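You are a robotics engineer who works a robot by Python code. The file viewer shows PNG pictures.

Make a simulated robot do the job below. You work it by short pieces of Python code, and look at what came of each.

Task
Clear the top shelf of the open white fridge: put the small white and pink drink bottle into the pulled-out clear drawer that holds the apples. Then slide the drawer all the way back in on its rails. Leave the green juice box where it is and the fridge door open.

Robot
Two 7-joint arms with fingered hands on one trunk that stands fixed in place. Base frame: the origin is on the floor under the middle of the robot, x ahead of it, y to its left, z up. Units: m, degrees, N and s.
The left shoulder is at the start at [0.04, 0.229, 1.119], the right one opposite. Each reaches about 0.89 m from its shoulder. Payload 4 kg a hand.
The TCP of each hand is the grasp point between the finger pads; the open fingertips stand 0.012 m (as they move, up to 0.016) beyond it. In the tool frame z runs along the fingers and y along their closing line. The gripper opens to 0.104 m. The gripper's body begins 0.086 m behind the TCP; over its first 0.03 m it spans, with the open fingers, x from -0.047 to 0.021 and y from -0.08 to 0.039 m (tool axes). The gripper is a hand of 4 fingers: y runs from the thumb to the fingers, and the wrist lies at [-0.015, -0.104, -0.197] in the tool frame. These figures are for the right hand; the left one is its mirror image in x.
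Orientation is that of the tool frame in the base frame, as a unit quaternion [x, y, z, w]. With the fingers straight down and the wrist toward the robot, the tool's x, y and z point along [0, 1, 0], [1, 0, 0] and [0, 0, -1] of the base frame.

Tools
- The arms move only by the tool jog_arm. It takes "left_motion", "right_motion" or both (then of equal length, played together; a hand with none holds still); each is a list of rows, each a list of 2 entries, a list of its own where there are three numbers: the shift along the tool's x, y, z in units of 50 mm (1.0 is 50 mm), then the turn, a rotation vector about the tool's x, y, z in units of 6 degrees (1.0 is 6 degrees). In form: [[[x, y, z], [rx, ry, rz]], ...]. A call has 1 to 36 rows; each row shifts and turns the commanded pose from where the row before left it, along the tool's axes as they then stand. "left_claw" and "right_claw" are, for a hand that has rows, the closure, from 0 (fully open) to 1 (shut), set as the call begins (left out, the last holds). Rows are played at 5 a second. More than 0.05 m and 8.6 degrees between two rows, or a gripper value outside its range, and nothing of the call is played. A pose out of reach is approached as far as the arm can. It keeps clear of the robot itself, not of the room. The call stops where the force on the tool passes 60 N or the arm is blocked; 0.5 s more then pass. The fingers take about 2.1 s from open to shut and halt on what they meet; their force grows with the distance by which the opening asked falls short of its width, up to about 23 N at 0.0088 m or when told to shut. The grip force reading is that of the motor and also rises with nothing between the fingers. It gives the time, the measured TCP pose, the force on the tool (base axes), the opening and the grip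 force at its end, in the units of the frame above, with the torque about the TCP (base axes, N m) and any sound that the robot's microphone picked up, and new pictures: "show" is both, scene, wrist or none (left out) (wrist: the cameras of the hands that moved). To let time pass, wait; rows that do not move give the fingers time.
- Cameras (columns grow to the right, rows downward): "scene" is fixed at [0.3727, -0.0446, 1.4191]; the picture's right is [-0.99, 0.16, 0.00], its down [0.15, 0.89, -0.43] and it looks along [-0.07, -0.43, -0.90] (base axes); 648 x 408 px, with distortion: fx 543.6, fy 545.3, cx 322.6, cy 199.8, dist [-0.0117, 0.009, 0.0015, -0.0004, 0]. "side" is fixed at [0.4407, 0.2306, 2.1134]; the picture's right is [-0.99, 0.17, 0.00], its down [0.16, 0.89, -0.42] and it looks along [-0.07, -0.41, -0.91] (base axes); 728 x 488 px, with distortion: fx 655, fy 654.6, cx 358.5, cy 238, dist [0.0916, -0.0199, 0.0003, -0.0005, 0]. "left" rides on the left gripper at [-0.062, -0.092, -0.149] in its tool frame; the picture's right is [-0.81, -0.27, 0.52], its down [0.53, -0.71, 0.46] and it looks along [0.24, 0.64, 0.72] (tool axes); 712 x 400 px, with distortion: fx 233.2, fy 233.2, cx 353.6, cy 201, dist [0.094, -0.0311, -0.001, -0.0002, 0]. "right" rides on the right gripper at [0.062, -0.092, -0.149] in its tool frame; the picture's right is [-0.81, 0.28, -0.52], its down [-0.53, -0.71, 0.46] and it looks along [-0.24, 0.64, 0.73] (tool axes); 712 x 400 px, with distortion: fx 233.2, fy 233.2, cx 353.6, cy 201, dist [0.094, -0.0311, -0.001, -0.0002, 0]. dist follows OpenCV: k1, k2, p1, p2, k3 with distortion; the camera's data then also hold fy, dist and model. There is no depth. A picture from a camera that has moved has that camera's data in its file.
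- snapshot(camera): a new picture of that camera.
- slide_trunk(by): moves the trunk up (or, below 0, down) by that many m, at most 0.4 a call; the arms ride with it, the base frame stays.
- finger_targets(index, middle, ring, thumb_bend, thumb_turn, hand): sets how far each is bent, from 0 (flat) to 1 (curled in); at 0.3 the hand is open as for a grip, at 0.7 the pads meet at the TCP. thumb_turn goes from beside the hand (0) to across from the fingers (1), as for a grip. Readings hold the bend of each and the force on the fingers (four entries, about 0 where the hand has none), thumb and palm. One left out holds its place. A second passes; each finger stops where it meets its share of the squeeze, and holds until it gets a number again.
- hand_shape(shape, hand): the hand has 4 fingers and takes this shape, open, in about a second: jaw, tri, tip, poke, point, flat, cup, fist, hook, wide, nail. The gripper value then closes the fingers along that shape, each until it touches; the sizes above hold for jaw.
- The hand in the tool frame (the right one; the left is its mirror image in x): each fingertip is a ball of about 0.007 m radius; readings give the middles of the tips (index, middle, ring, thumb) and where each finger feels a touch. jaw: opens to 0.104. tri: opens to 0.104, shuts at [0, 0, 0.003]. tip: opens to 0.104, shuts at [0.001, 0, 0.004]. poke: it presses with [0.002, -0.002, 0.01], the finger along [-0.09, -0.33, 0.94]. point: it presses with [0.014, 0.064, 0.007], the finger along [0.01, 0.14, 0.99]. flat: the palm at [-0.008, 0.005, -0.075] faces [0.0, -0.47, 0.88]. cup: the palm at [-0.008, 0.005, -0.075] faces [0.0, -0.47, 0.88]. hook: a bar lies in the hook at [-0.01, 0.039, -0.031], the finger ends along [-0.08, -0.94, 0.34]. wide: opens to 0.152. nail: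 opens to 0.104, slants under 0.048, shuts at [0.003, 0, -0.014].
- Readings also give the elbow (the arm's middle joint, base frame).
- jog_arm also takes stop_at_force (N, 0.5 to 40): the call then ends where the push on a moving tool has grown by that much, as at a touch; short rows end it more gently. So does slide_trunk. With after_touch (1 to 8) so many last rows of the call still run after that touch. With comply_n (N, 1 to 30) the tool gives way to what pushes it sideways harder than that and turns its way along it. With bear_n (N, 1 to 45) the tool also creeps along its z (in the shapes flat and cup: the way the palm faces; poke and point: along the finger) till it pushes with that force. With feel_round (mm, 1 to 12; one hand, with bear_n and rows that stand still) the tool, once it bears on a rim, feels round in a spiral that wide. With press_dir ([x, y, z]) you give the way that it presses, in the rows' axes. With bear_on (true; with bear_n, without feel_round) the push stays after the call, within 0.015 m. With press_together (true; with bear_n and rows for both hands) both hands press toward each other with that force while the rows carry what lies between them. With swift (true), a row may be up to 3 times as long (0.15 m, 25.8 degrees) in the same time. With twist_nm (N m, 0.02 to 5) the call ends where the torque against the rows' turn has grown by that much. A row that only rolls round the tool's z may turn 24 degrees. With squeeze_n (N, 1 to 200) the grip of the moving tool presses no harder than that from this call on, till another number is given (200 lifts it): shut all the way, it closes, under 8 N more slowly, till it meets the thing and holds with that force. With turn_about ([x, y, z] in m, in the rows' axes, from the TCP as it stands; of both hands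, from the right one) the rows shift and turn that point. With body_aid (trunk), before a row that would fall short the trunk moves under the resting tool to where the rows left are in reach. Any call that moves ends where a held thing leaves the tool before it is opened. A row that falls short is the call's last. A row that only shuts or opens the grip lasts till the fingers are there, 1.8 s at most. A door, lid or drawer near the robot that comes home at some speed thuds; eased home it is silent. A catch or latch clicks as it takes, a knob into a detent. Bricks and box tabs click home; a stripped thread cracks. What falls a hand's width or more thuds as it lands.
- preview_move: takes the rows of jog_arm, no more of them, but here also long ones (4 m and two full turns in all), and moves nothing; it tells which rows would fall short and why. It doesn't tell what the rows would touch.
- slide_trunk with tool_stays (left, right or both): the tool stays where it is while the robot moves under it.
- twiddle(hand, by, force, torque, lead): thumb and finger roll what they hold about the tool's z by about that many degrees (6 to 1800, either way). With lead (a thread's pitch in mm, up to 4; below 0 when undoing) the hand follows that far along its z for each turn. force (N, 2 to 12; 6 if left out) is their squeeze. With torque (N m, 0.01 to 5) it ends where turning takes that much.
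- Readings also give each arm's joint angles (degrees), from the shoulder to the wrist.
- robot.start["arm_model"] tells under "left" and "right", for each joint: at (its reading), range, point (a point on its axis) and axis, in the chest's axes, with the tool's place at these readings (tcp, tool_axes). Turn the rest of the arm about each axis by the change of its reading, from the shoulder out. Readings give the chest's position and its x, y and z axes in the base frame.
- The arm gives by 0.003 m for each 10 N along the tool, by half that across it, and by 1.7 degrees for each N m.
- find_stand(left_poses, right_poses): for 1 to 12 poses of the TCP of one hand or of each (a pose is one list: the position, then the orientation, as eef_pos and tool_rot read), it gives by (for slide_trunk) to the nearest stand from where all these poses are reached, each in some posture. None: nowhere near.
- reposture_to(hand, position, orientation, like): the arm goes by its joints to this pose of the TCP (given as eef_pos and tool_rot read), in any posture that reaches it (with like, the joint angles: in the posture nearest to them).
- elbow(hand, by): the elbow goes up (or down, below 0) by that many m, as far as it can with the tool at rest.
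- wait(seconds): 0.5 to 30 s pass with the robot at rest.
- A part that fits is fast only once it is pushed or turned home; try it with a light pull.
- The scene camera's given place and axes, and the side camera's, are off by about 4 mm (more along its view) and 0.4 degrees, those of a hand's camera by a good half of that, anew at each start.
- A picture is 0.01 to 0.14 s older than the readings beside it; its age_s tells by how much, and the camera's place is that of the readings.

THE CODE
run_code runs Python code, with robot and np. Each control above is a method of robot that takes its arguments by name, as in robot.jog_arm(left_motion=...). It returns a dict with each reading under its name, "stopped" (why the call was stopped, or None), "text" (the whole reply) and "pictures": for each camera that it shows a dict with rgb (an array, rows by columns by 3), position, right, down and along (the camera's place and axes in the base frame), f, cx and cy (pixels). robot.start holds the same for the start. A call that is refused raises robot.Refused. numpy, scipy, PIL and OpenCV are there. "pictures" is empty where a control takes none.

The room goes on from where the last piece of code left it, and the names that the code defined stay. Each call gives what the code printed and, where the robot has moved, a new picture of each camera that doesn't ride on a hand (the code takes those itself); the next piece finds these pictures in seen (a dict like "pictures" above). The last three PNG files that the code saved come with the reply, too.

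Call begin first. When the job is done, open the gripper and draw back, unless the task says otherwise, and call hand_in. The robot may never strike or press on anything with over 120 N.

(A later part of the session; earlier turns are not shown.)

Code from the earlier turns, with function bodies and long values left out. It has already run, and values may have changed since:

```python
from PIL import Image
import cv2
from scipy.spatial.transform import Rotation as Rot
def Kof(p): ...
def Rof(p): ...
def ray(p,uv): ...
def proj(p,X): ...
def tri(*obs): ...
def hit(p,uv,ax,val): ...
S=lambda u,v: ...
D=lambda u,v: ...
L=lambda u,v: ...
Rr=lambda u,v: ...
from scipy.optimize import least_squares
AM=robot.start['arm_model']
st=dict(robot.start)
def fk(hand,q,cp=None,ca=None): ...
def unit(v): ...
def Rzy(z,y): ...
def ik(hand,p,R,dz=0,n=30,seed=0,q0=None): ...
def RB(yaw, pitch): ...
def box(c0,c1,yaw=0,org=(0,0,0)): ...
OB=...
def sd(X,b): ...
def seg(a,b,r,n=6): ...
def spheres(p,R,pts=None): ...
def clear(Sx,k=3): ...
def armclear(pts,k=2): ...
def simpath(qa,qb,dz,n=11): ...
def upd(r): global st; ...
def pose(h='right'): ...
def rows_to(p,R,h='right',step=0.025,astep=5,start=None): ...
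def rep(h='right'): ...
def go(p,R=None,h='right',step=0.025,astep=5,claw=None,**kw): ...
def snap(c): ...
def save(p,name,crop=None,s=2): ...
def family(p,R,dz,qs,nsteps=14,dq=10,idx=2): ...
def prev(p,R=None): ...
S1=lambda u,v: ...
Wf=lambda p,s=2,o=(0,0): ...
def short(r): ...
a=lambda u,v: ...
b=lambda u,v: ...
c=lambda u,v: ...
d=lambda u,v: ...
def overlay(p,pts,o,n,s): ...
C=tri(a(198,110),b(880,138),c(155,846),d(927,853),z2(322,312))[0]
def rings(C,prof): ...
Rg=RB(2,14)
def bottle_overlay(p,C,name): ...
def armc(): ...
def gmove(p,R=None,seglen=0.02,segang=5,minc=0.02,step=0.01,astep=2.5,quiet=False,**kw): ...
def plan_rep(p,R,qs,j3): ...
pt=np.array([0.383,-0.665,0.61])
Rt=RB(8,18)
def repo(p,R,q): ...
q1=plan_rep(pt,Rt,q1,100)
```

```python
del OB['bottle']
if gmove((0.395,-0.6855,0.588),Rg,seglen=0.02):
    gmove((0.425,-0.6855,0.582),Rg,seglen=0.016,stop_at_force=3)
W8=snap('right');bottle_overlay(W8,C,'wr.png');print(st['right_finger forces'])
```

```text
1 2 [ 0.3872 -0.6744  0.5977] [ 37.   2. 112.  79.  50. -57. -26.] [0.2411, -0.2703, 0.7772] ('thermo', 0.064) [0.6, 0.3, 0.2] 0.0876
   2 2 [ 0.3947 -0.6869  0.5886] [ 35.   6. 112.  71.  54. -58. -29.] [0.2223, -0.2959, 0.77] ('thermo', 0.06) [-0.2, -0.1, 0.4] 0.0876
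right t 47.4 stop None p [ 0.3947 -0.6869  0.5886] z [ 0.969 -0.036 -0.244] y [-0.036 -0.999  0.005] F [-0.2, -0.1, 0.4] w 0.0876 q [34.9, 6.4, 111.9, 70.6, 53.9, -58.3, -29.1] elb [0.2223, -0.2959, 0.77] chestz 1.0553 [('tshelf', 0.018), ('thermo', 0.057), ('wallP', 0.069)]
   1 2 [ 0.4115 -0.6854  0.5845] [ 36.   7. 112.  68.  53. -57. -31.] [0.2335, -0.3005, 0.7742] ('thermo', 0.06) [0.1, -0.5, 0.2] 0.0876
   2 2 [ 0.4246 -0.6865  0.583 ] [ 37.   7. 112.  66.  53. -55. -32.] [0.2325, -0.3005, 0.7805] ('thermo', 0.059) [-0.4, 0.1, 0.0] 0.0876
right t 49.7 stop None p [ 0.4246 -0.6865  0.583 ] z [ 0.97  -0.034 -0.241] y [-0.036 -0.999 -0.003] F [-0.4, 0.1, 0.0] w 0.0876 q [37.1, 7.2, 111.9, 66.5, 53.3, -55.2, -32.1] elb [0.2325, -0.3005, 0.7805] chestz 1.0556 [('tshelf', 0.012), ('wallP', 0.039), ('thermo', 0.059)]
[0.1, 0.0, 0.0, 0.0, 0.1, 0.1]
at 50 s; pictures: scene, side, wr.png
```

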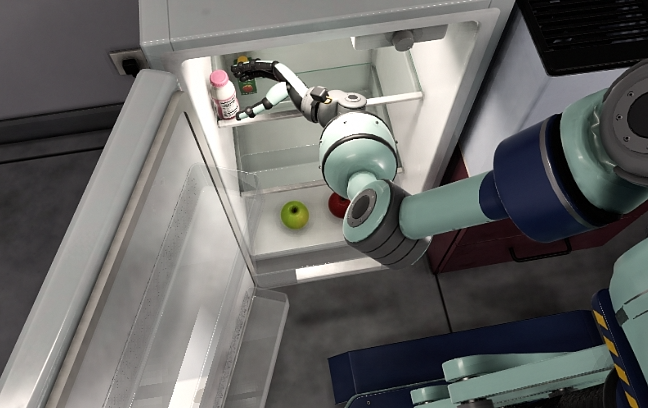

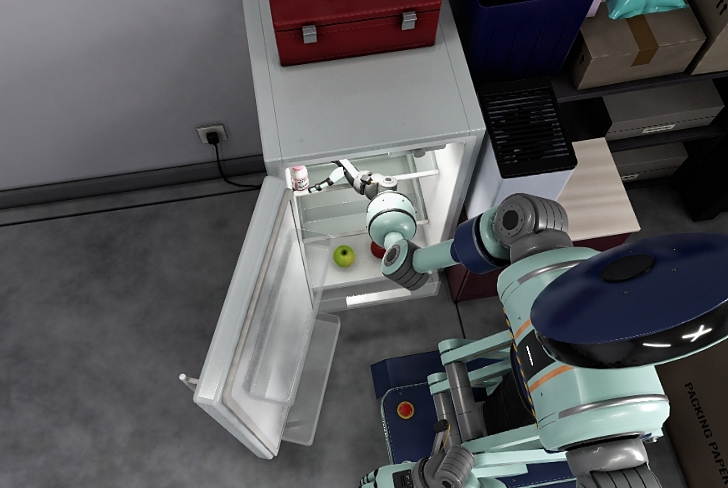

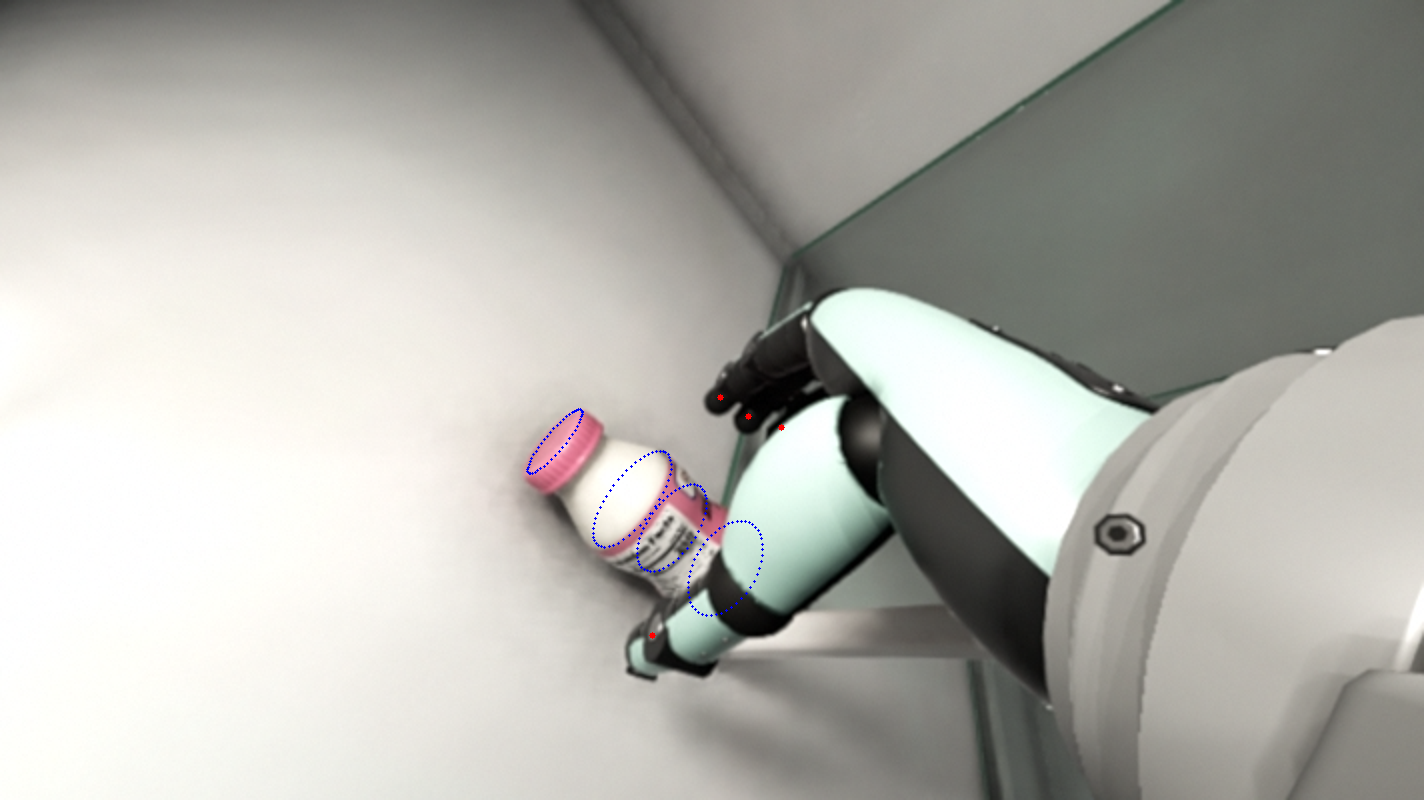

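```python
gmove((0.453,-0.6855,0.580),Rg,seglen=0.015,step=0.004,stop_at_force=2.5)
Z=[[0,0,0],[0,0,0]]
def claw(c,n=4,**kw):
    r=upd(robot.jog_arm(right_motion=[Z]*n,right_claw=c,**kw));rep();short(r);print('grip',st['right_grip_force'],'ff',st['right_finger forces'],'tips',st['right_fingertips'],'T',st['right_torque']);return r
claw(0.4)
W9=snap('right');bottle_overlay(W9,C,'wr.png');save(snap('scene'),'s.png',(190,40,330,140),8)
```

```text
1 2 [ 0.4381 -0.6854  0.5813] [ 38.   7. 111.  64.  54. -54. -34.] [0.2386, -0.3021, 0.7798] ('thermo', 0.06) [-0.1, 0.1, 0.8] 0.0876
   2 2 [ 0.4546 -0.6857  0.581 ] [ 38.   8. 111.  62.  54. -52. -35.] [0.2421, -0.3082, 0.7851] ('thermo', 0.058) [0.1, 0.0, -0.1] 0.0876
right t 52.3 stop None p [ 0.4546 -0.6857  0.581 ] z [ 0.971 -0.028 -0.237] y [-0.028 -1.     0.001] F [0.1, 0.0, -0.1] w 0.0876 q [38.3, 8.3, 110.7, 61.5, 54.5, -52.0, -35.4] elb [0.2421, -0.3082, 0.7851] chestz 1.0556 [('tshelf', 0.01), ('wallP', 0.01), ('thermo', 0.058)]
right t 53.8 stop None p [ 0.4546 -0.6852  0.5805] z [ 0.971 -0.028 -0.237] y [-0.028 -1.     0.001] F [0.3, 1.4, 1.1] w 0.0618 q [38.2, 8.2, 110.7, 61.6, 54.5, -52.0, -35.5] elb [0.2393, -0.306, 0.7834] chestz 1.0556 [('tshelf', 0.009), ('wallP', 0.01), ('thermo', 0.059)]
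  >> right joints allow a turn about the tool's z of: [130.0, -40.0]
grip 0.0 ff [0.1, 0.1, 0.0, 0.0, 0.0, 0.1] tips [[0.0065, 0.0383, 0.0041], [-0.0105, 0.0393, 0.0032], [-0.0277, 0.039, 0.0], [-0.0002, -0.0386, 0.0038]] T [0.03, 0.02, 0.01]
at 54 s; pictures: scene, side, wr.png, s.png
```

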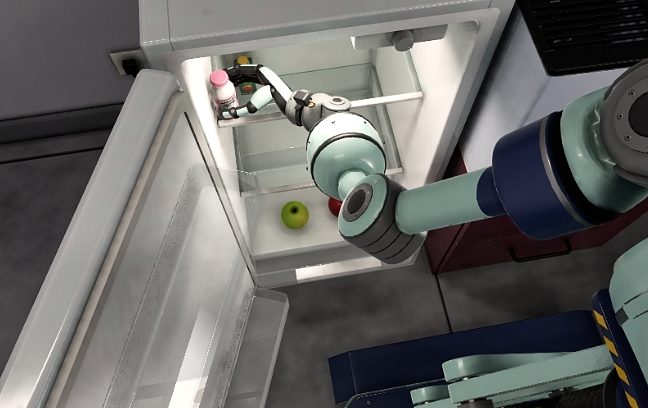

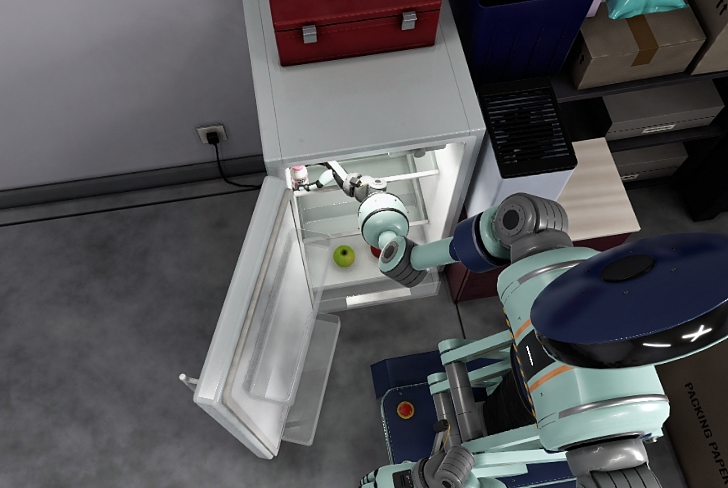

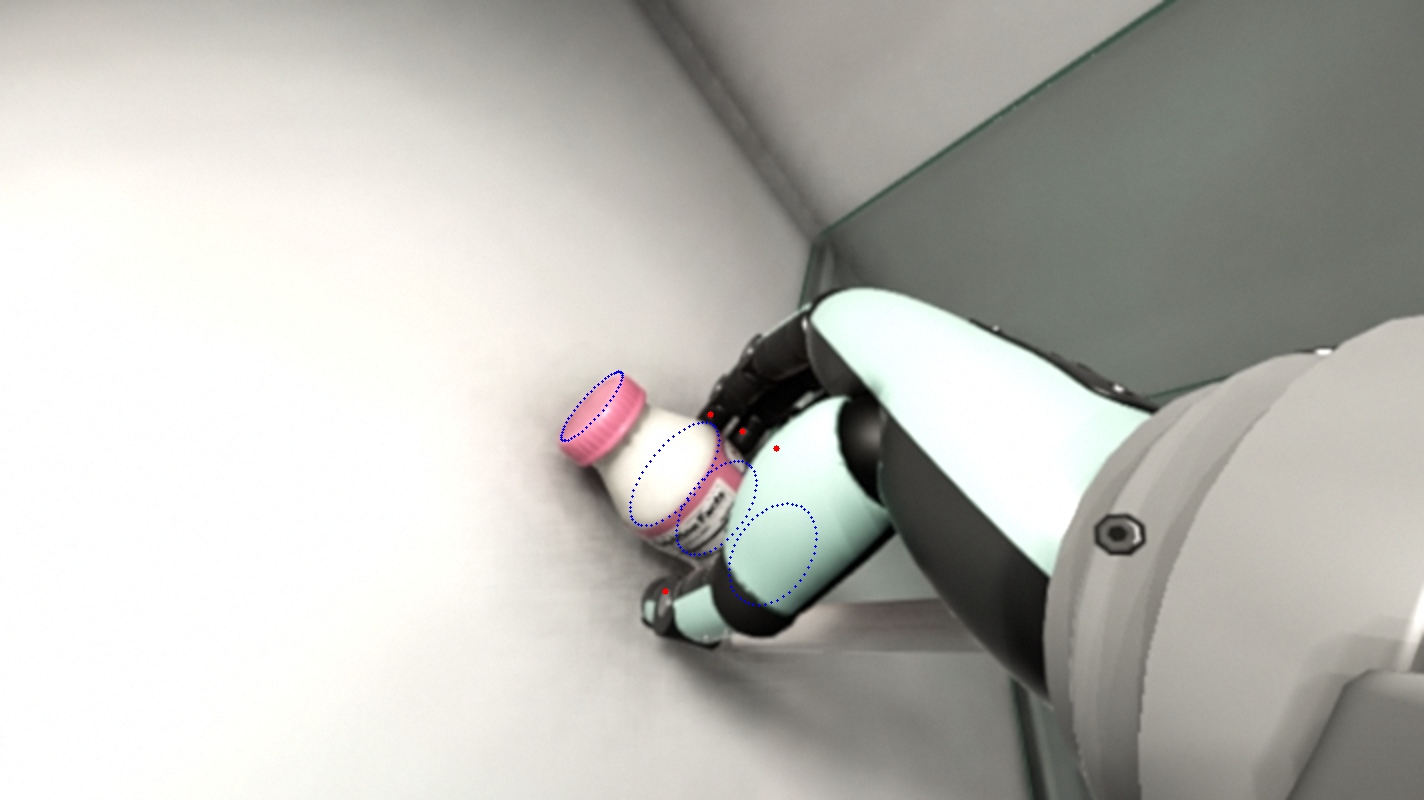

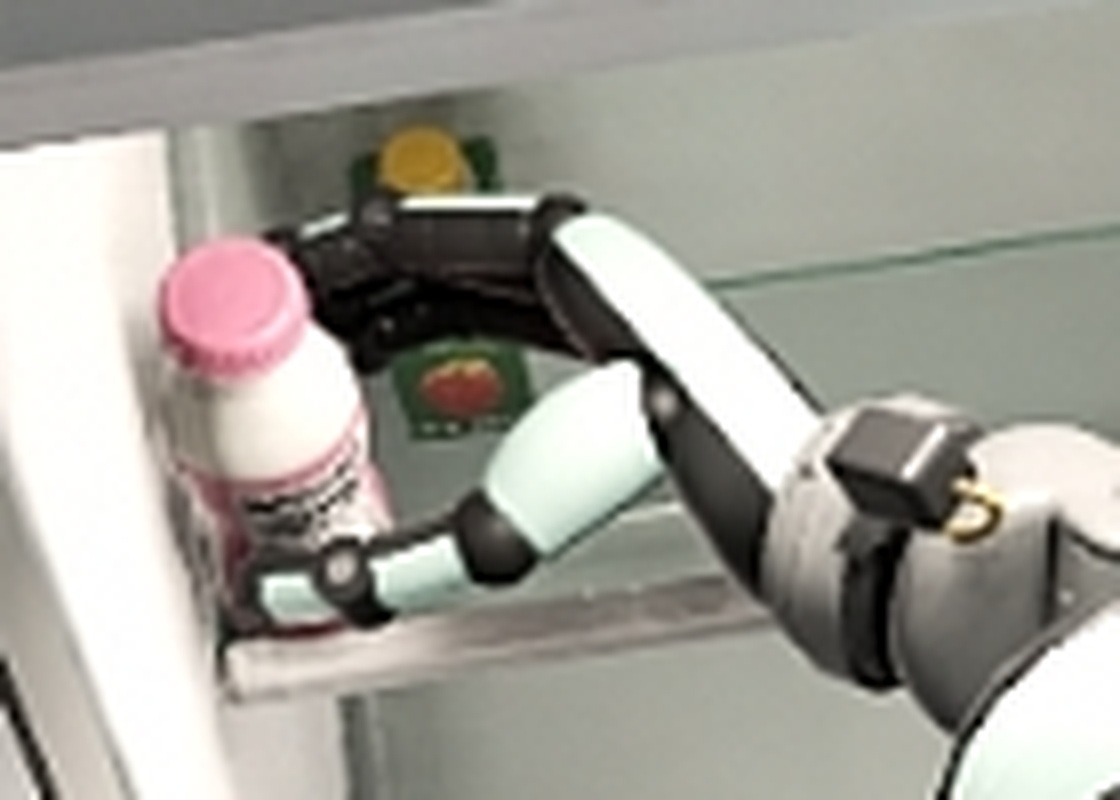

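```python
r=claw(1.0,n=8,squeeze_n=12);print(r['text'])
W10=snap('right');bottle_overlay(W10,C,'wr.png');save(snap('scene'),'s.png',(190,40,330,140),8)
```

```text
right t 56.8 stop None p [ 0.4546 -0.6853  0.5805] z [ 0.971 -0.028 -0.237] y [-0.028 -1.     0.001] F [-0.5, 0.3, -0.4] w 0.0345 q [38.2, 8.3, 110.7, 61.5, 54.5, -52.0, -35.6] elb [0.2393, -0.306, 0.7834] chestz 1.0556 [('tshelf', 0.009), ('wallP', 0.01), ('thermo', 0.059)]
  >> right joints allow a turn about the tool's z of: [130.0, -40.0]
grip 11.4 ff [7.0, 2.7, 1.8, 0.0, 11.2, 0.0] tips [[0.0054, 0.0234, 0.0037], [-0.0106, 0.0231, 0.0045], [-0.0282, 0.0226, 0.0002], [0.0011, -0.0272, 0.0025]] T [-0.03, -0.01, 0.01]
t: 56.8
left_eef_pos: [0.3579, 0.1218, 0.6658]
left_tool_rot: [0.707, 0.708, -0.002, -0.001]
left_force: [0.9, 0.6, -1.0]
left_mean force: [0.13, -0.02, 0.12]
left_torque: [0.01, -0.02, 0.01]
left_gripper_width: 0.1036
left_grip_force: 0.0
left_shape: jaw
left_bend: [0.3, 0.3, 0.3, 0.3, 0.97]
left_finger forces: [0.0, 0.0, 0.0, 0.1, 0.0, 0.1]
left_fingertips: [[-0.0058, 0.0579, 0.0026], [0.0109, 0.0595, 0.0041], [0.0276, 0.0593, 0.0005], [0.0, -0.059, 0.0021]]
left_joint angles: [3.6, 30.0, -43.6, 138.5, -4.9, -94.6, 50.8]
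left_elbow: [0.081, 0.3827, 0.748]
right_eef_pos: [0.4546, -0.6853, 0.5805]
right_tool_rot: [0.786, -0.011, 0.617, 0.009]
right_force: [-0.5, 0.3, -0.4]
right_mean force: [0.17, -0.11, -0.04]
right_torque: [-0.03, -0.01, 0.01]
right_gripper_width: 0.0345
right_grip_force: 11.4
right_shape: jaw
right_bend: [0.57, 0.58, 0.59, 0.55, 1.0]
right_finger forces: [7.0, 2.7, 1.8, 0.0, 11.2, 0.0]
right_fingertips: [[0.0054, 0.0234, 0.0037], [-0.0106, 0.0231, 0.0045], [-0.0282, 0.0226, 0.0002], [0.0011, -0.0272, 0.0025]]
right_touch: [[0.0071, 0.0197, 0.0037], [-0.0108, 0.0167, 0.0032], [-0.0274, 0.0168, 0.0017], [0.0007, -0.0215, 0.0015]]
right_joint angles: [38.2, 8.3, 110.7, 61.5, 54.5, -52.0, -35.6]
right_elbow: [0.2393, -0.306, 0.7834]
right joints allow a turn about the tool's z of: [130.0, -40.0]
trunk travel left (down, up): [-0.26, 0.247]
chest position: [0.0139, 0.0008, 1.0556]
chest axes: [[0.9999, 0.0, -0.0133], [0.0, 1.0, 0.0], [0.0133, 0.0, 0.9999]]
at 57 s; pictures: scene, side, wr.png, s.png
```

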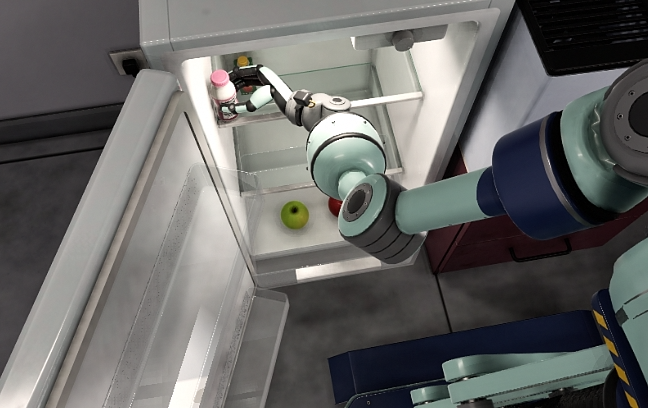

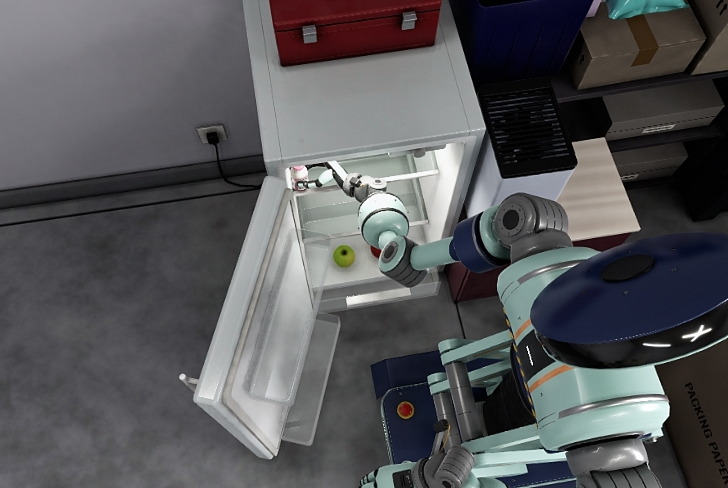

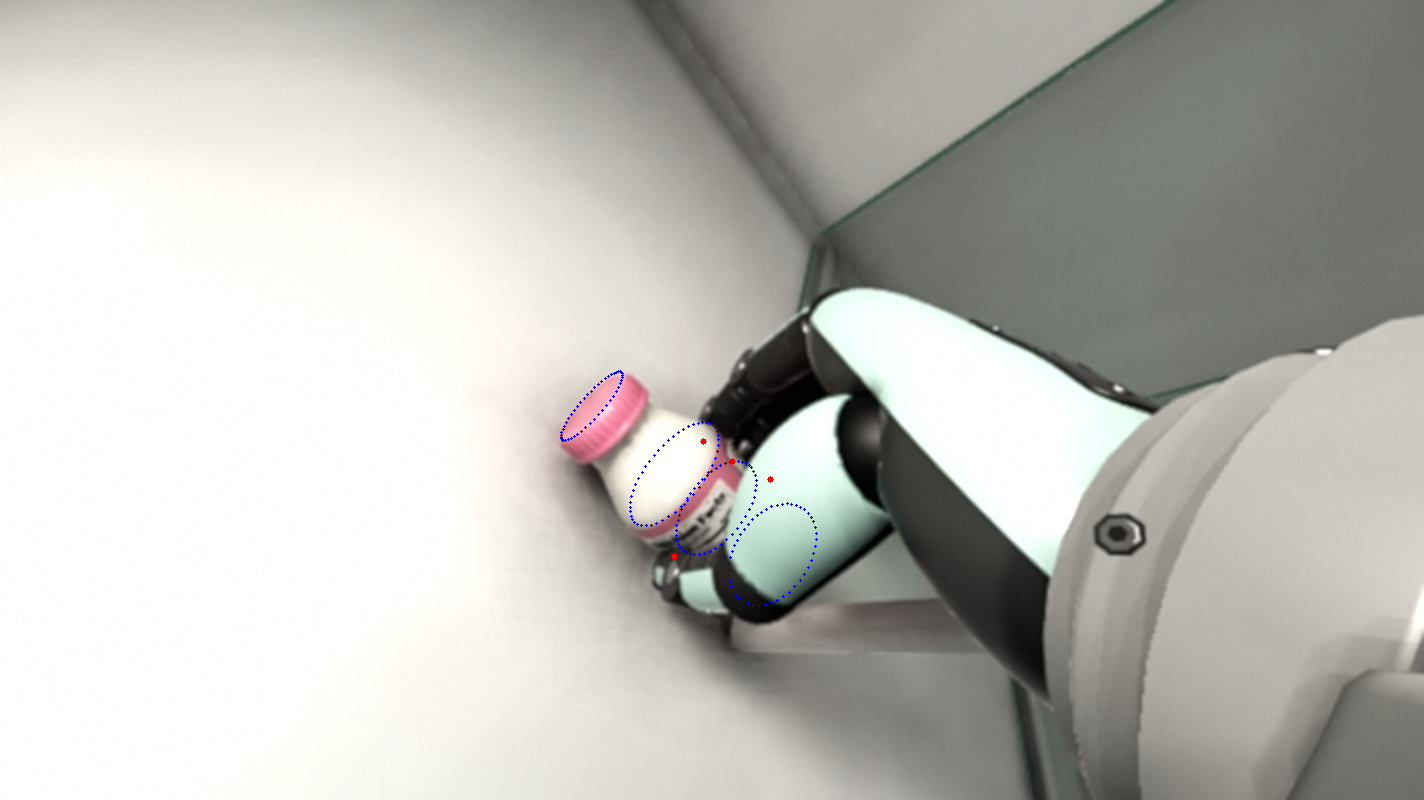

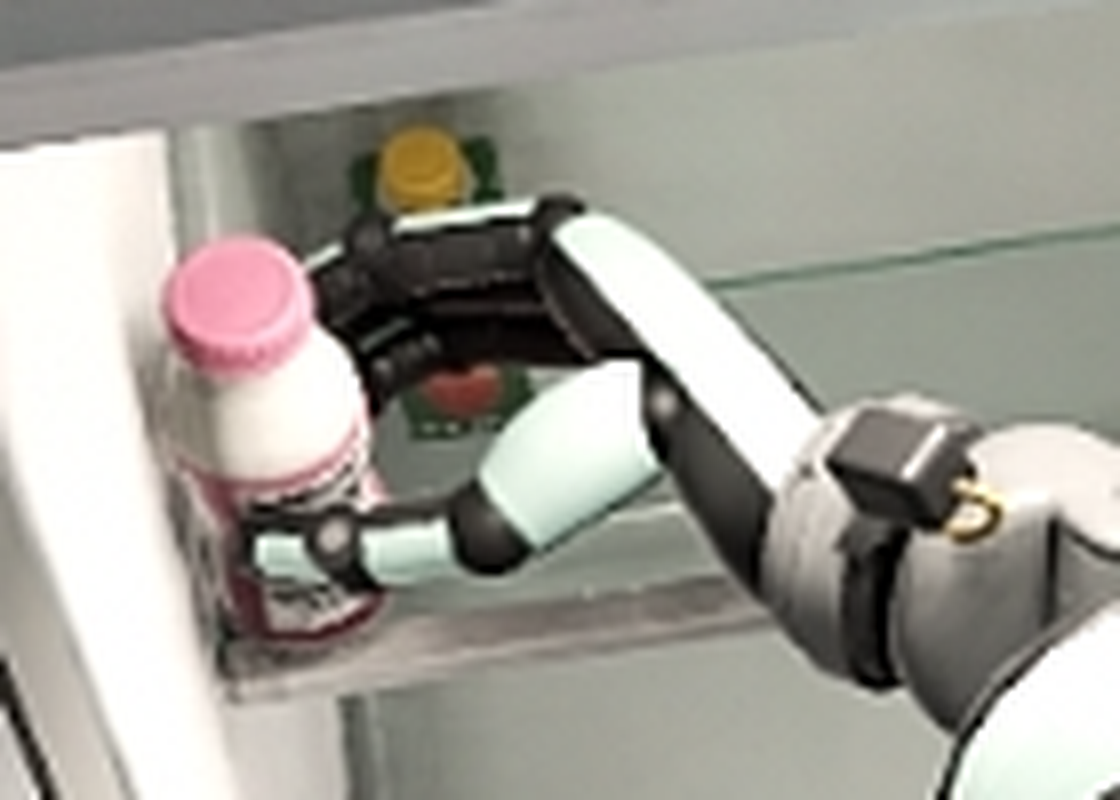

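```python
pg,Rgr=pose()
Cb=np.array([0.456,-0.6855,0.635])
bt=(rings(Cb,[(0,0.015),(0.04,0.023),(0.064,0.021),(0.1,0.023)])-pg)@Rgr   # bottle rings in tool frame
b_top=(Cb-pg)@Rgr;b_bot=(Cb-[0,0,0.105]-pg)@Rgr;b_ax=Rgr.T@np.array([0,0,1.]);print(b_top,b_bot,b_ax)
def held(name):
    p=snap('right');pp,R=pose()
    im=np.array(Image.fromarray(p['rgb']).resize((1424,800),Image.BICUBIC))
    for u in (proj(p,pp+bt@R.T)+.5)*2-.5: cv2.circle(im,(int(u[0]),int(u[1])),1,(0,0,255),-1)
    Image.fromarray(im).save(name);print('ff',st['right_finger forces'],st.get('right_touch'));return p
gmove(pg+[-0.006,0,0.012],None,step=0.004,stop_at_force=6,squeeze_n=15) and gmove(pg+[-0.035,0,0.025],None,seglen=0.04,step=0.008)
r=upd(robot.wait(seconds=0.6));print(st.get('right_mean force'),st['right_force'])
W11=held('wr.png')
```

```text
[ 0.0533  0.0002 -0.0116] [-0.0487  0.0001  0.0134] [ 0.9714  0.0006 -0.2375]
   1 1 [ 0.4463 -0.6863  0.5922] [ 39.   7. 110.  66.  53. -53. -32.] [0.243, -0.3022, 0.7861] ('thermo', 0.053) [0.0, 0.4, -1.2] 0.0353
right t 58.0 stop None p [ 0.4463 -0.6863  0.5922] z [ 0.971 -0.028 -0.237] y [-0.028 -1.     0.001] F [0.0, 0.4, -1.2] w 0.0353 q [38.6, 7.2, 110.1, 65.7, 52.7, -53.3, -32.1] elb [0.243, -0.3022, 0.7861] chestz 1.0556 [('wallP', 0.018), ('tshelf', 0.021), ('thermo', 0.053)]
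   1 1 [ 0.4199 -0.6837  0.6043] [ 38.   6. 111.  73.  50. -58. -28.] [0.2444, -0.2911, 0.7793] ('thermo', 0.049) [-0.4, -0.1, -2.5] 0.0353
right t 59.3 stop None p [ 0.4199 -0.6837  0.6043] z [ 0.971 -0.028 -0.237] y [-0.028 -1.     0.001] F [-0.4, -0.1, -2.5] w 0.0353 q [38.4, 5.7, 111.1, 72.6, 50.5, -57.7, -27.7] elb [0.2444, -0.2911, 0.7793] chestz 1.055 [('tshelf', 0.033), ('wallP', 0.044), ('thermo', 0.049)]
[0.2, -0.01, -1.22] [-1.1, 0.0, -0.5]
ff [8.7, 3.4, 2.1, 0.1, 13.4, 0.0] [[0.0063, 0.0187, 0.0026], [-0.0124, 0.0174, 0.0024], [-0.0279, 0.017, 0.0021], [0.0003, -0.023, 0.0017]]
at 60 s; pictures: scene, side, wr.png
```

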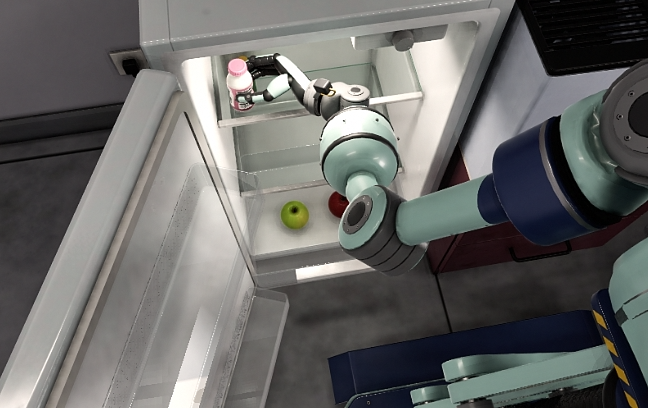

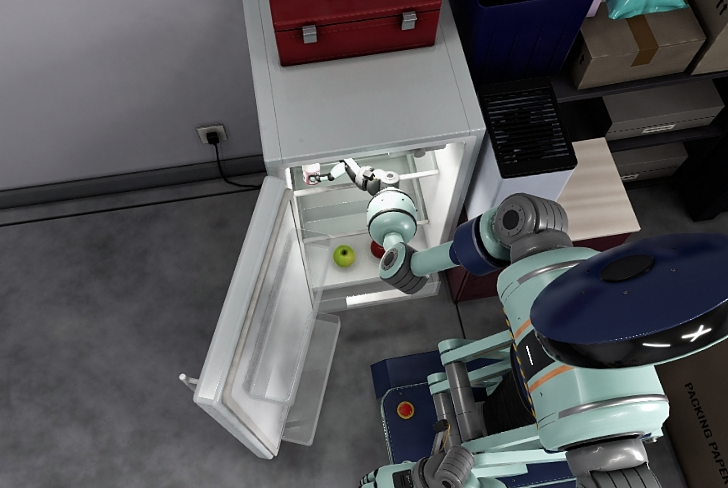

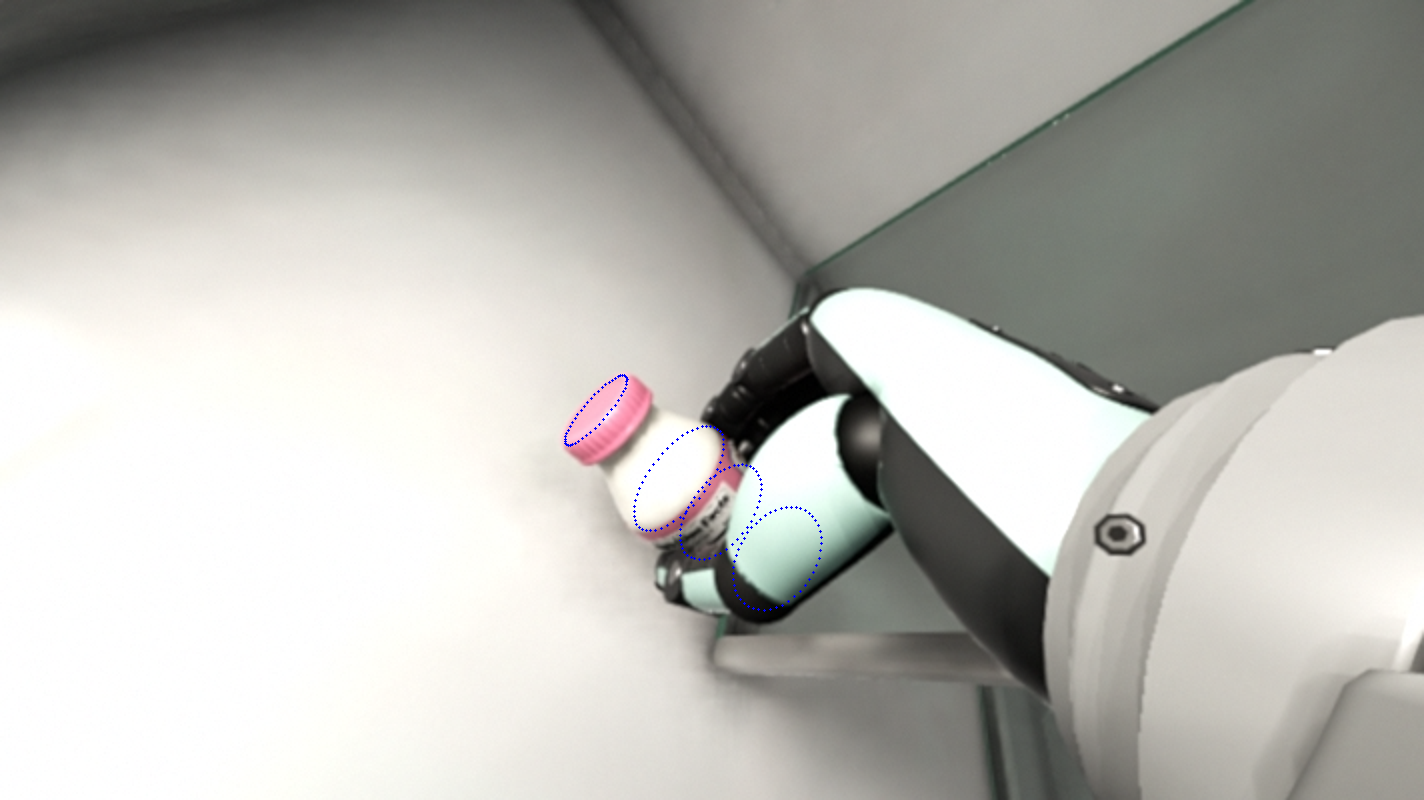

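```python
def show(p,R,cz,j3s=(80,100,120,135),qs=None):
    cp=np.array([0.015,0,cz]);rg=np.array(AM['right']['range']);q=np.array(st['right_joint angles'] if qs is None else qs,float)
    print(p,cz,'hand',clear(spheres(np.array(p),R)))
    for j3 in j3s:
        def f(x):
            pp,RR,_=fk('right',x,cp); return np.r_[(pp-p),0.2*Rot.from_matrix(RR@R.T).as_rotvec(),1e-3*(x[2]-j3)]
        s=least_squares(f,q,max_nfev=60);q=s.x;pts=fk('right',q,cp)[2]
        print('   ',np.round(q),np.all((q>rg[:,0])&(q<rg[:,1])),round(np.linalg.norm(s.fun),3),pts[3].round(2),pts[5].round(2),armclear(pts))
show((0.39,-0.565,0.60),RB(0,20),1.1)
show((0.36,-0.55,0.45),RB(-10,50),1.07)
show((0.30,-0.54,0.30),RB(-30,90),1.0)
for yaw in (0,-30,-60,-90):
    show((0.29,-0.54,0.125),RB(yaw,104),0.83)
```

```text
(0.39, -0.565, 0.6) 1.1 hand [('tshelf', 0.04), ('door', 0.064), ('wallP', 0.076)]
    [ 12. -14.  80.  85.  70. -36. -18.] True 0.0 [ 0.12 -0.18  0.77] [ 0.2  -0.46  0.65] [('thermo', 0.111), ('wallM', 0.121)]
    [ 27. -14. 100.  85.  61. -49. -27.] True 0.0 [ 0.19 -0.18  0.79] [ 0.2  -0.46  0.65] [('thermo', 0.111), ('wallM', 0.121)]
    [ 41.  -9. 120.  85.  51. -62. -38.] True 0.0 [ 0.25 -0.2   0.83] [ 0.2  -0.46  0.65] [('thermo', 0.111), ('wallM', 0.121)]
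    [ 50.  -1. 135.  85.  42. -72. -47.] True 0.0 [ 0.29 -0.24  0.86] [ 0.2  -0.46  0.65] [('ubin', 0.098), ('thermo', 0.111)]
(0.36, -0.55, 0.45) 1.07 hand [('tshelf', 0.047), ('wallP', 0.094), ('ubin', 0.1)]
    [ 13.  -9.  80.  75.  39. -34. -17.] True 0.0 [ 0.12 -0.2   0.74] [ 0.21 -0.47  0.59] [('wallM', 0.12), ('heater', 0.138)]
    [ 25.  -9. 100.  75.  36. -42. -35.] True 0.0 [ 0.18 -0.2   0.76] [ 0.21 -0.47  0.59] [('wallM', 0.12), ('ubin', 0.139)]
    [ 38.  -5. 120.  75.  30. -50. -52.] True 0.0 [ 0.24 -0.23  0.79] [ 0.21 -0.47  0.59] [('ubin', 0.12), ('wallM', 0.12)]
    [ 46.   1. 135.  75.  24. -55. -64.] True 0.0 [ 0.27 -0.26  0.82] [ 0.21 -0.47  0.59] [('ubin', 0.1), ('wallM', 0.12)]
(0.3, -0.54, 0.3) 1.0 hand [('lshelf', 0.076), ('drF', 0.085), ('wallP', 0.131)]
    [ 15.  -8.  80.  66.  -4. -27. -22.] True 0.0 [ 0.14 -0.21  0.67] [ 0.23 -0.46  0.5 ] [('wallM', 0.153), ('tshelf', 0.159)]
    [ 27.  -8. 100.  66.   3. -26. -49.] True 0.0 [ 0.19 -0.21  0.69] [ 0.23 -0.46  0.5 ] [('ubin', 0.152), ('wallM', 0.153)]
    [ 38.  -4. 120.  66.   9. -28. -77.] True 0.0 [ 0.24 -0.23  0.72] [ 0.23 -0.46  0.5 ] [('ubin', 0.122), ('wallM', 0.153)]
    [ 45.   1. 135.  66.  13. -30. -97.] True 0.0 [ 0.27 -0.26  0.74] [ 0.23 -0.46  0.5 ] [('ubin', 0.098), ('wallM', 0.153)]
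(0.29, -0.54, 0.125) 0.83 hand [('drF', 0.004), ('lshelf', 0.062), ('door', 0.07)]
    [ 25.  -5.  80.  52. -80. -38.  60.] True 0.0 [ 0.19 -0.23  0.52] [ 0.32 -0.44  0.32] [('drF', 0.075), ('door', 0.119)]
    [ 33.  -5. 100.  52. -98. -28.  59.] True 0.0 [ 0.23 -0.23  0.54] [ 0.32 -0.44  0.32] [('drF', 0.075), ('door', 0.119)]
    [  42.   -2.  120.   52. -126.  -19.   69.] True 0.0 [ 0.26 -0.24  0.56] [ 0.32 -0.44  0.32] [('drF', 0.075), ('door', 0.119)]
    [  48.    2.  135.   52. -161.  -14.   90.] True 0.0 [ 0.28 -0.26  0.58] [ 0.32 -0.44  0.32] [('drF', 0.075), ('ubin', 0.117)]
(0.29, -0.54, 0.125) 0.83 hand [('drF', 0.008), ('lshelf', 0.06), ('lbin', 0.09)]
    [ 19. -10.  80.  63. -42. -22.   3.] True 0.0 [ 0.16 -0.2   0.51] [ 0.27 -0.43  0.32] [('drF', 0.075), ('base2', 0.126)]
    [ 29. -10. 100.  63. -31. -15. -26.] True 0.0 [ 0.2  -0.2   0.53] [ 0.27 -0.43  0.32] [('drF', 0.075), ('base2', 0.133)]
    [ 39.  -6. 120.  63.   2. -11. -79.] True 0.0 [ 0.25 -0.22  0.55] [ 0.27 -0.43  0.32] [('drF', 0.075), ('base2', 0.147)]
    [  46.   -1.  135.   63.   29.  -14. -121.] True 0.0 [ 0.27 -0.25  0.58] [ 0.27 -0.43  0.32] [('drF', 0.075), ('ubin', 0.129)]
(0.29, -0.54, 0.125) 0.83 hand [('drF', 0.015), ('lshelf', 0.068), ('door', 0.111)]
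    [ 13.  -8.  80.  66.  16. -29. -70.] True 0.0 [ 0.13 -0.21  0.5 ] [ 0.22 -0.46  0.32] [('drF', 0.075), ('base2', 0.131)]
    [ 25.  -8. 100.  66.  18. -32. -93.] True 0.0 [ 0.18 -0.21  0.51] [ 0.22 -0.46  0.32] [('drF', 0.075), ('wallM', 0.135)]
    [  36.   -4.  120.   66.   17.  -36. -115.] True 0.0 [ 0.23 -0.23  0.54] [ 0.22 -0.46  0.32] [('drF', 0.075), ('wallM', 0.135)]
    [  43.    2.  135.   66.   15.  -39. -130.] True 0.0 [ 0.26 -0.26  0.56] [ 0.22 -0.46  0.32] [('drF', 0.075), ('wallM', 0.135)]
(0.29, -0.54, 0.125) 0.83 hand [('drF', 0.025), ('lshelf', 0.082), ('wallM', 0.086)]
    [  10.   -1.   80.   61.   33.  -48. -106.] True 0.0 [ 0.11 -0.25  0.49] [ 0.19 -0.51  0.32] [('drF', 0.082), ('wallM', 0.087)]
    [  21.   -1.  100.   61.   23.  -54. -119.] True 0.0 [ 0.16 -0.25  0.51] [ 0.19 -0.51  0.32] [('drF', 0.082), ('wallM', 0.087)]
    [  32.    3.  120.   61.   11.  -57. -133.] True 0.0 [ 0.21 -0.27  0.53] [ 0.19 -0.51  0.32] [('drF', 0.082), ('wallM', 0.087)]
    [  39.    8.  135.   61.    2.  -58. -145.] True 0.0 [ 0.24 -0.3   0.55] [ 0.19 -0.51  0.32] [('drF', 0.082), ('wallM', 0.087)]
at 60 s; pictures: none, as the robot has not moved
```

```python
gmove((0.39,-0.56,0.605),RB(0,20),seglen=0.045,step=0.012)
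W12=held('wr.png');save(snap('left'),'l.png')
```

```text
1 3 [ 0.4106 -0.6414  0.6061] [ 39.  -2. 111.  83.  50. -60. -25.] [0.2485, -0.2491, 0.778] ('thermo', 0.078) [-0.7, -1.0, -1.7] 0.0353
   2 3 [ 0.3992 -0.6013  0.6038] [ 44.  -6. 119.  91.  45. -66. -30.] [0.2719, -0.2232, 0.798] ('thermo', 0.088) [-0.4, 0.3, -1.2] 0.0346
   3 3 [ 0.3905 -0.5622  0.6064] [ 50.  -8. 126.  98.  42. -73. -35.] [0.2917, -0.2043, 0.8212] ('ubin', 0.102) [0.2, -0.6, -1.9] 0.0344
right t 63.6 stop None p [ 0.3905 -0.5622  0.6064] z [ 0.939  0.002 -0.344] y [ 0.003 -1.     0.002] F [0.2, -0.6, -1.9] w 0.0344 q [50.3, -8.2, 126.5, 98.1, 42.3, -72.6, -34.9] elb [0.2917, -0.2043, 0.8212] chestz 1.0552 [('tshelf', 0.047), ('door', 0.064), ('wallP', 0.075)]
ff [8.7, 3.3, 2.2, 0.0, 13.3, 0.0] [[0.0055, 0.0189, 0.0031], [-0.0124, 0.0177, 0.0035], [-0.0276, 0.0178, 0.0019], [-0.0002, -0.0215, 0.0011]]
at 64 s; pictures: scene, side, wr.png, l.png
```

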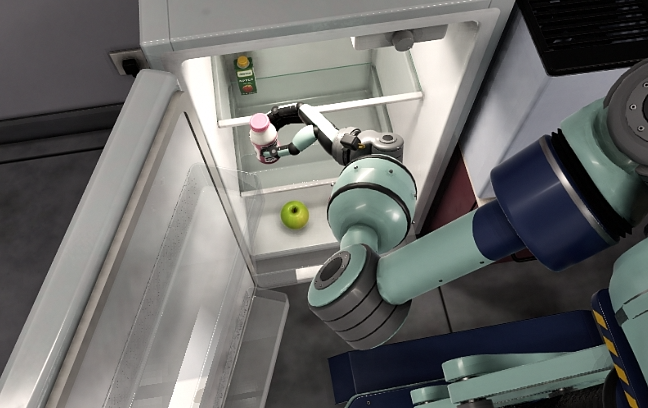

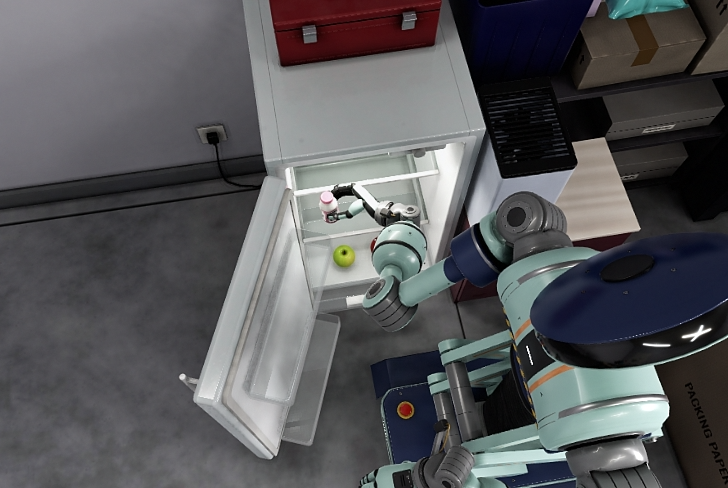

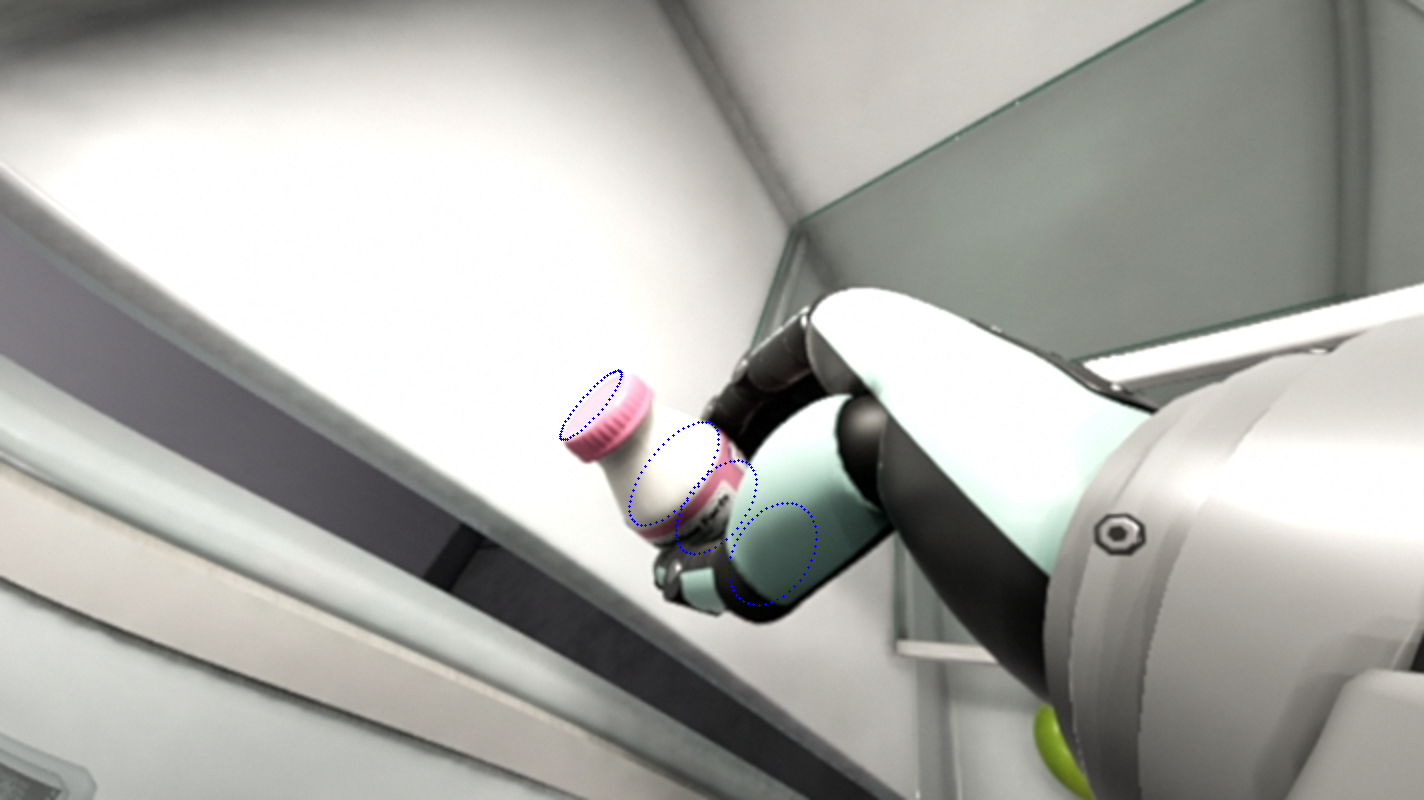

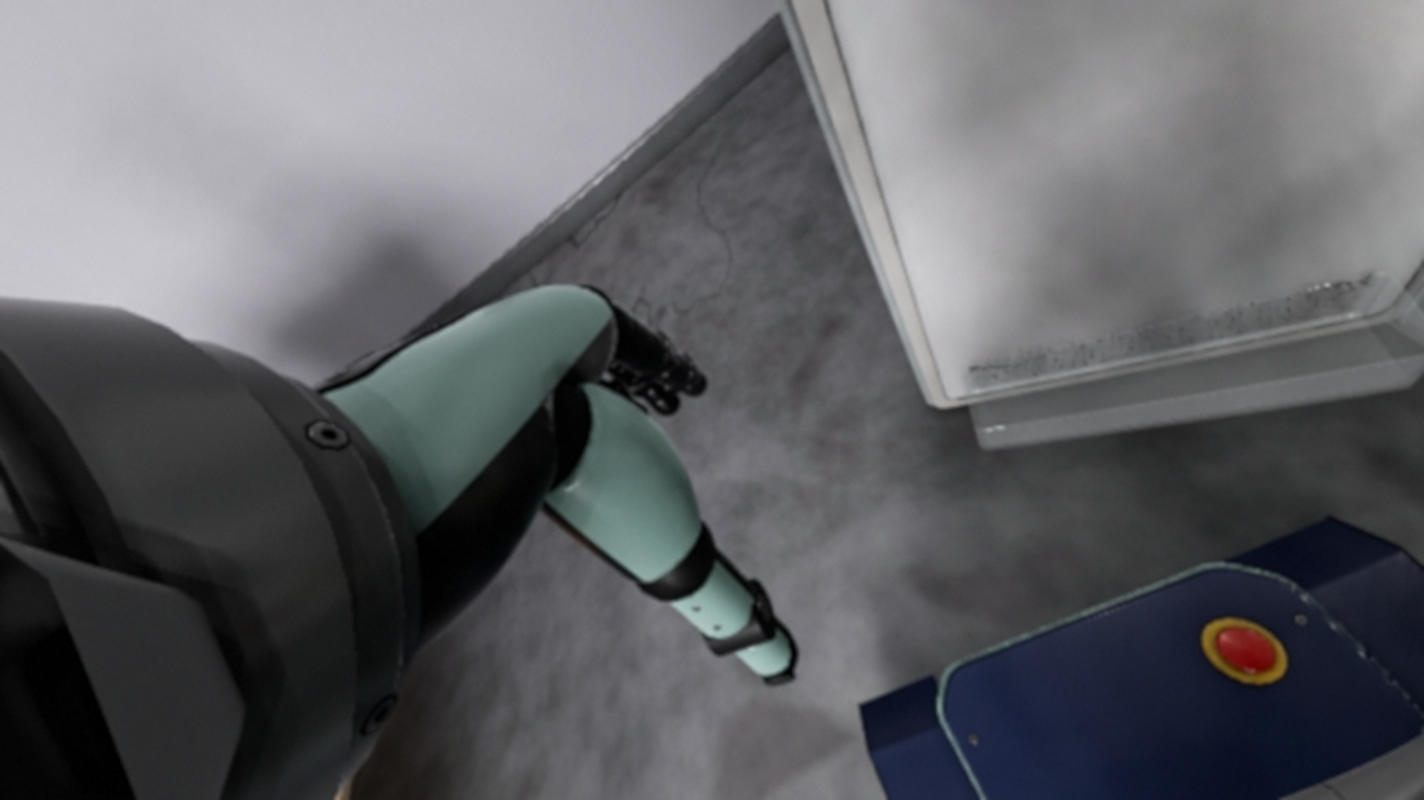

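```python
gmove((0.375,-0.55,0.47),RB(-8,38),seglen=0.05,segang=10,step=0.0125,astep=2.5) and gmove((0.32,-0.54,0.35),RB(-30,80),seglen=0.05,segang=12,step=0.0125,astep=3)
W13=held('wr.png')
```

```text
1 3 [ 0.3848 -0.5577  0.56  ] [ 51.  -4. 133.  92.  37. -73. -45.] [0.2967, -0.2283, 0.8216] ('ubin', 0.094) [0.1, -0.7, -1.8] 0.0344
   2 3 [ 0.3793 -0.5527  0.5154] [ 50.  -1. 135.  86.  32. -71. -52.] [0.2872, -0.2442, 0.8154] ('ubin', 0.095) [-0.4, -0.3, -2.0] 0.0344
   3 3 [ 0.3781 -0.5517  0.4717] [ 46.   0. 134.  78.  31. -65. -57.] [0.2688, -0.2501, 0.7977] ('ubin', 0.105) [0.3, -0.3, -1.1] 0.0335
right t 67.0 stop None p [ 0.3781 -0.5517  0.4717] z [ 0.782  0.11  -0.613] y [ 0.144 -0.99   0.006] F [0.3, -0.3, -1.1] w 0.0335 q [45.5, 0.3, 133.9, 77.7, 31.0, -64.9, -57.3] elb [0.2688, -0.2501, 0.7977] chestz 1.0558 [('tshelf', 0.036), ('wallP', 0.078), ('door', 0.087)]
   1 4 [ 0.3626 -0.5481  0.44  ] [ 43.  -0. 130.  76.  27. -59. -62.] [0.2595, -0.2496, 0.7903] ('wallM', 0.105) [0.0, -0.2, -0.5] 0.0335
   2 4 [ 0.3484 -0.5476  0.4113] [ 41.  -0. 128.  73.  23. -54. -68.] [0.2516, -0.2506, 0.7815] ('wallM', 0.106) [0.0, -0.2, -0.9] 0.0335
   3 4 [ 0.3357 -0.5401  0.3821] [ 39.  -2. 124.  70.  20. -46. -72.] [0.2411, -0.2431, 0.7743] ('wallM', 0.119) [0.4, -0.5, -1.2] 0.0335
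   4 4 [ 0.3188 -0.5398  0.3474] [ 36.  -0. 122.  62.  15. -37. -77.] [0.2281, -0.2521, 0.7655] ('ubin', 0.121) [0.7, 0.2, -1.4] 0.0336
right t 71.8 stop None p [ 0.3188 -0.5398  0.3474] z [ 0.153  0.089 -0.984] y [ 0.502 -0.865  0.   ] F [0.7, 0.2, -1.4] w 0.0336 q [35.9, -0.4, 122.3, 62.4, 15.0, -36.8, -77.3] elb [0.2281, -0.2521, 0.7655] chestz 1.0556 [('tshelf', 0.099), ('lshelf', 0.114), ('wallP', 0.115)]
ff [7.5, 3.8, 2.8, 0.0, 13.3, 0.0] [[0.005, 0.019, 0.0029], [-0.0121, 0.0182, 0.0036], [-0.0272, 0.0173, 0.0013], [-0.0003, -0.0221, 0.0007]]
at 72 s; pictures: scene, side, wr.png
```

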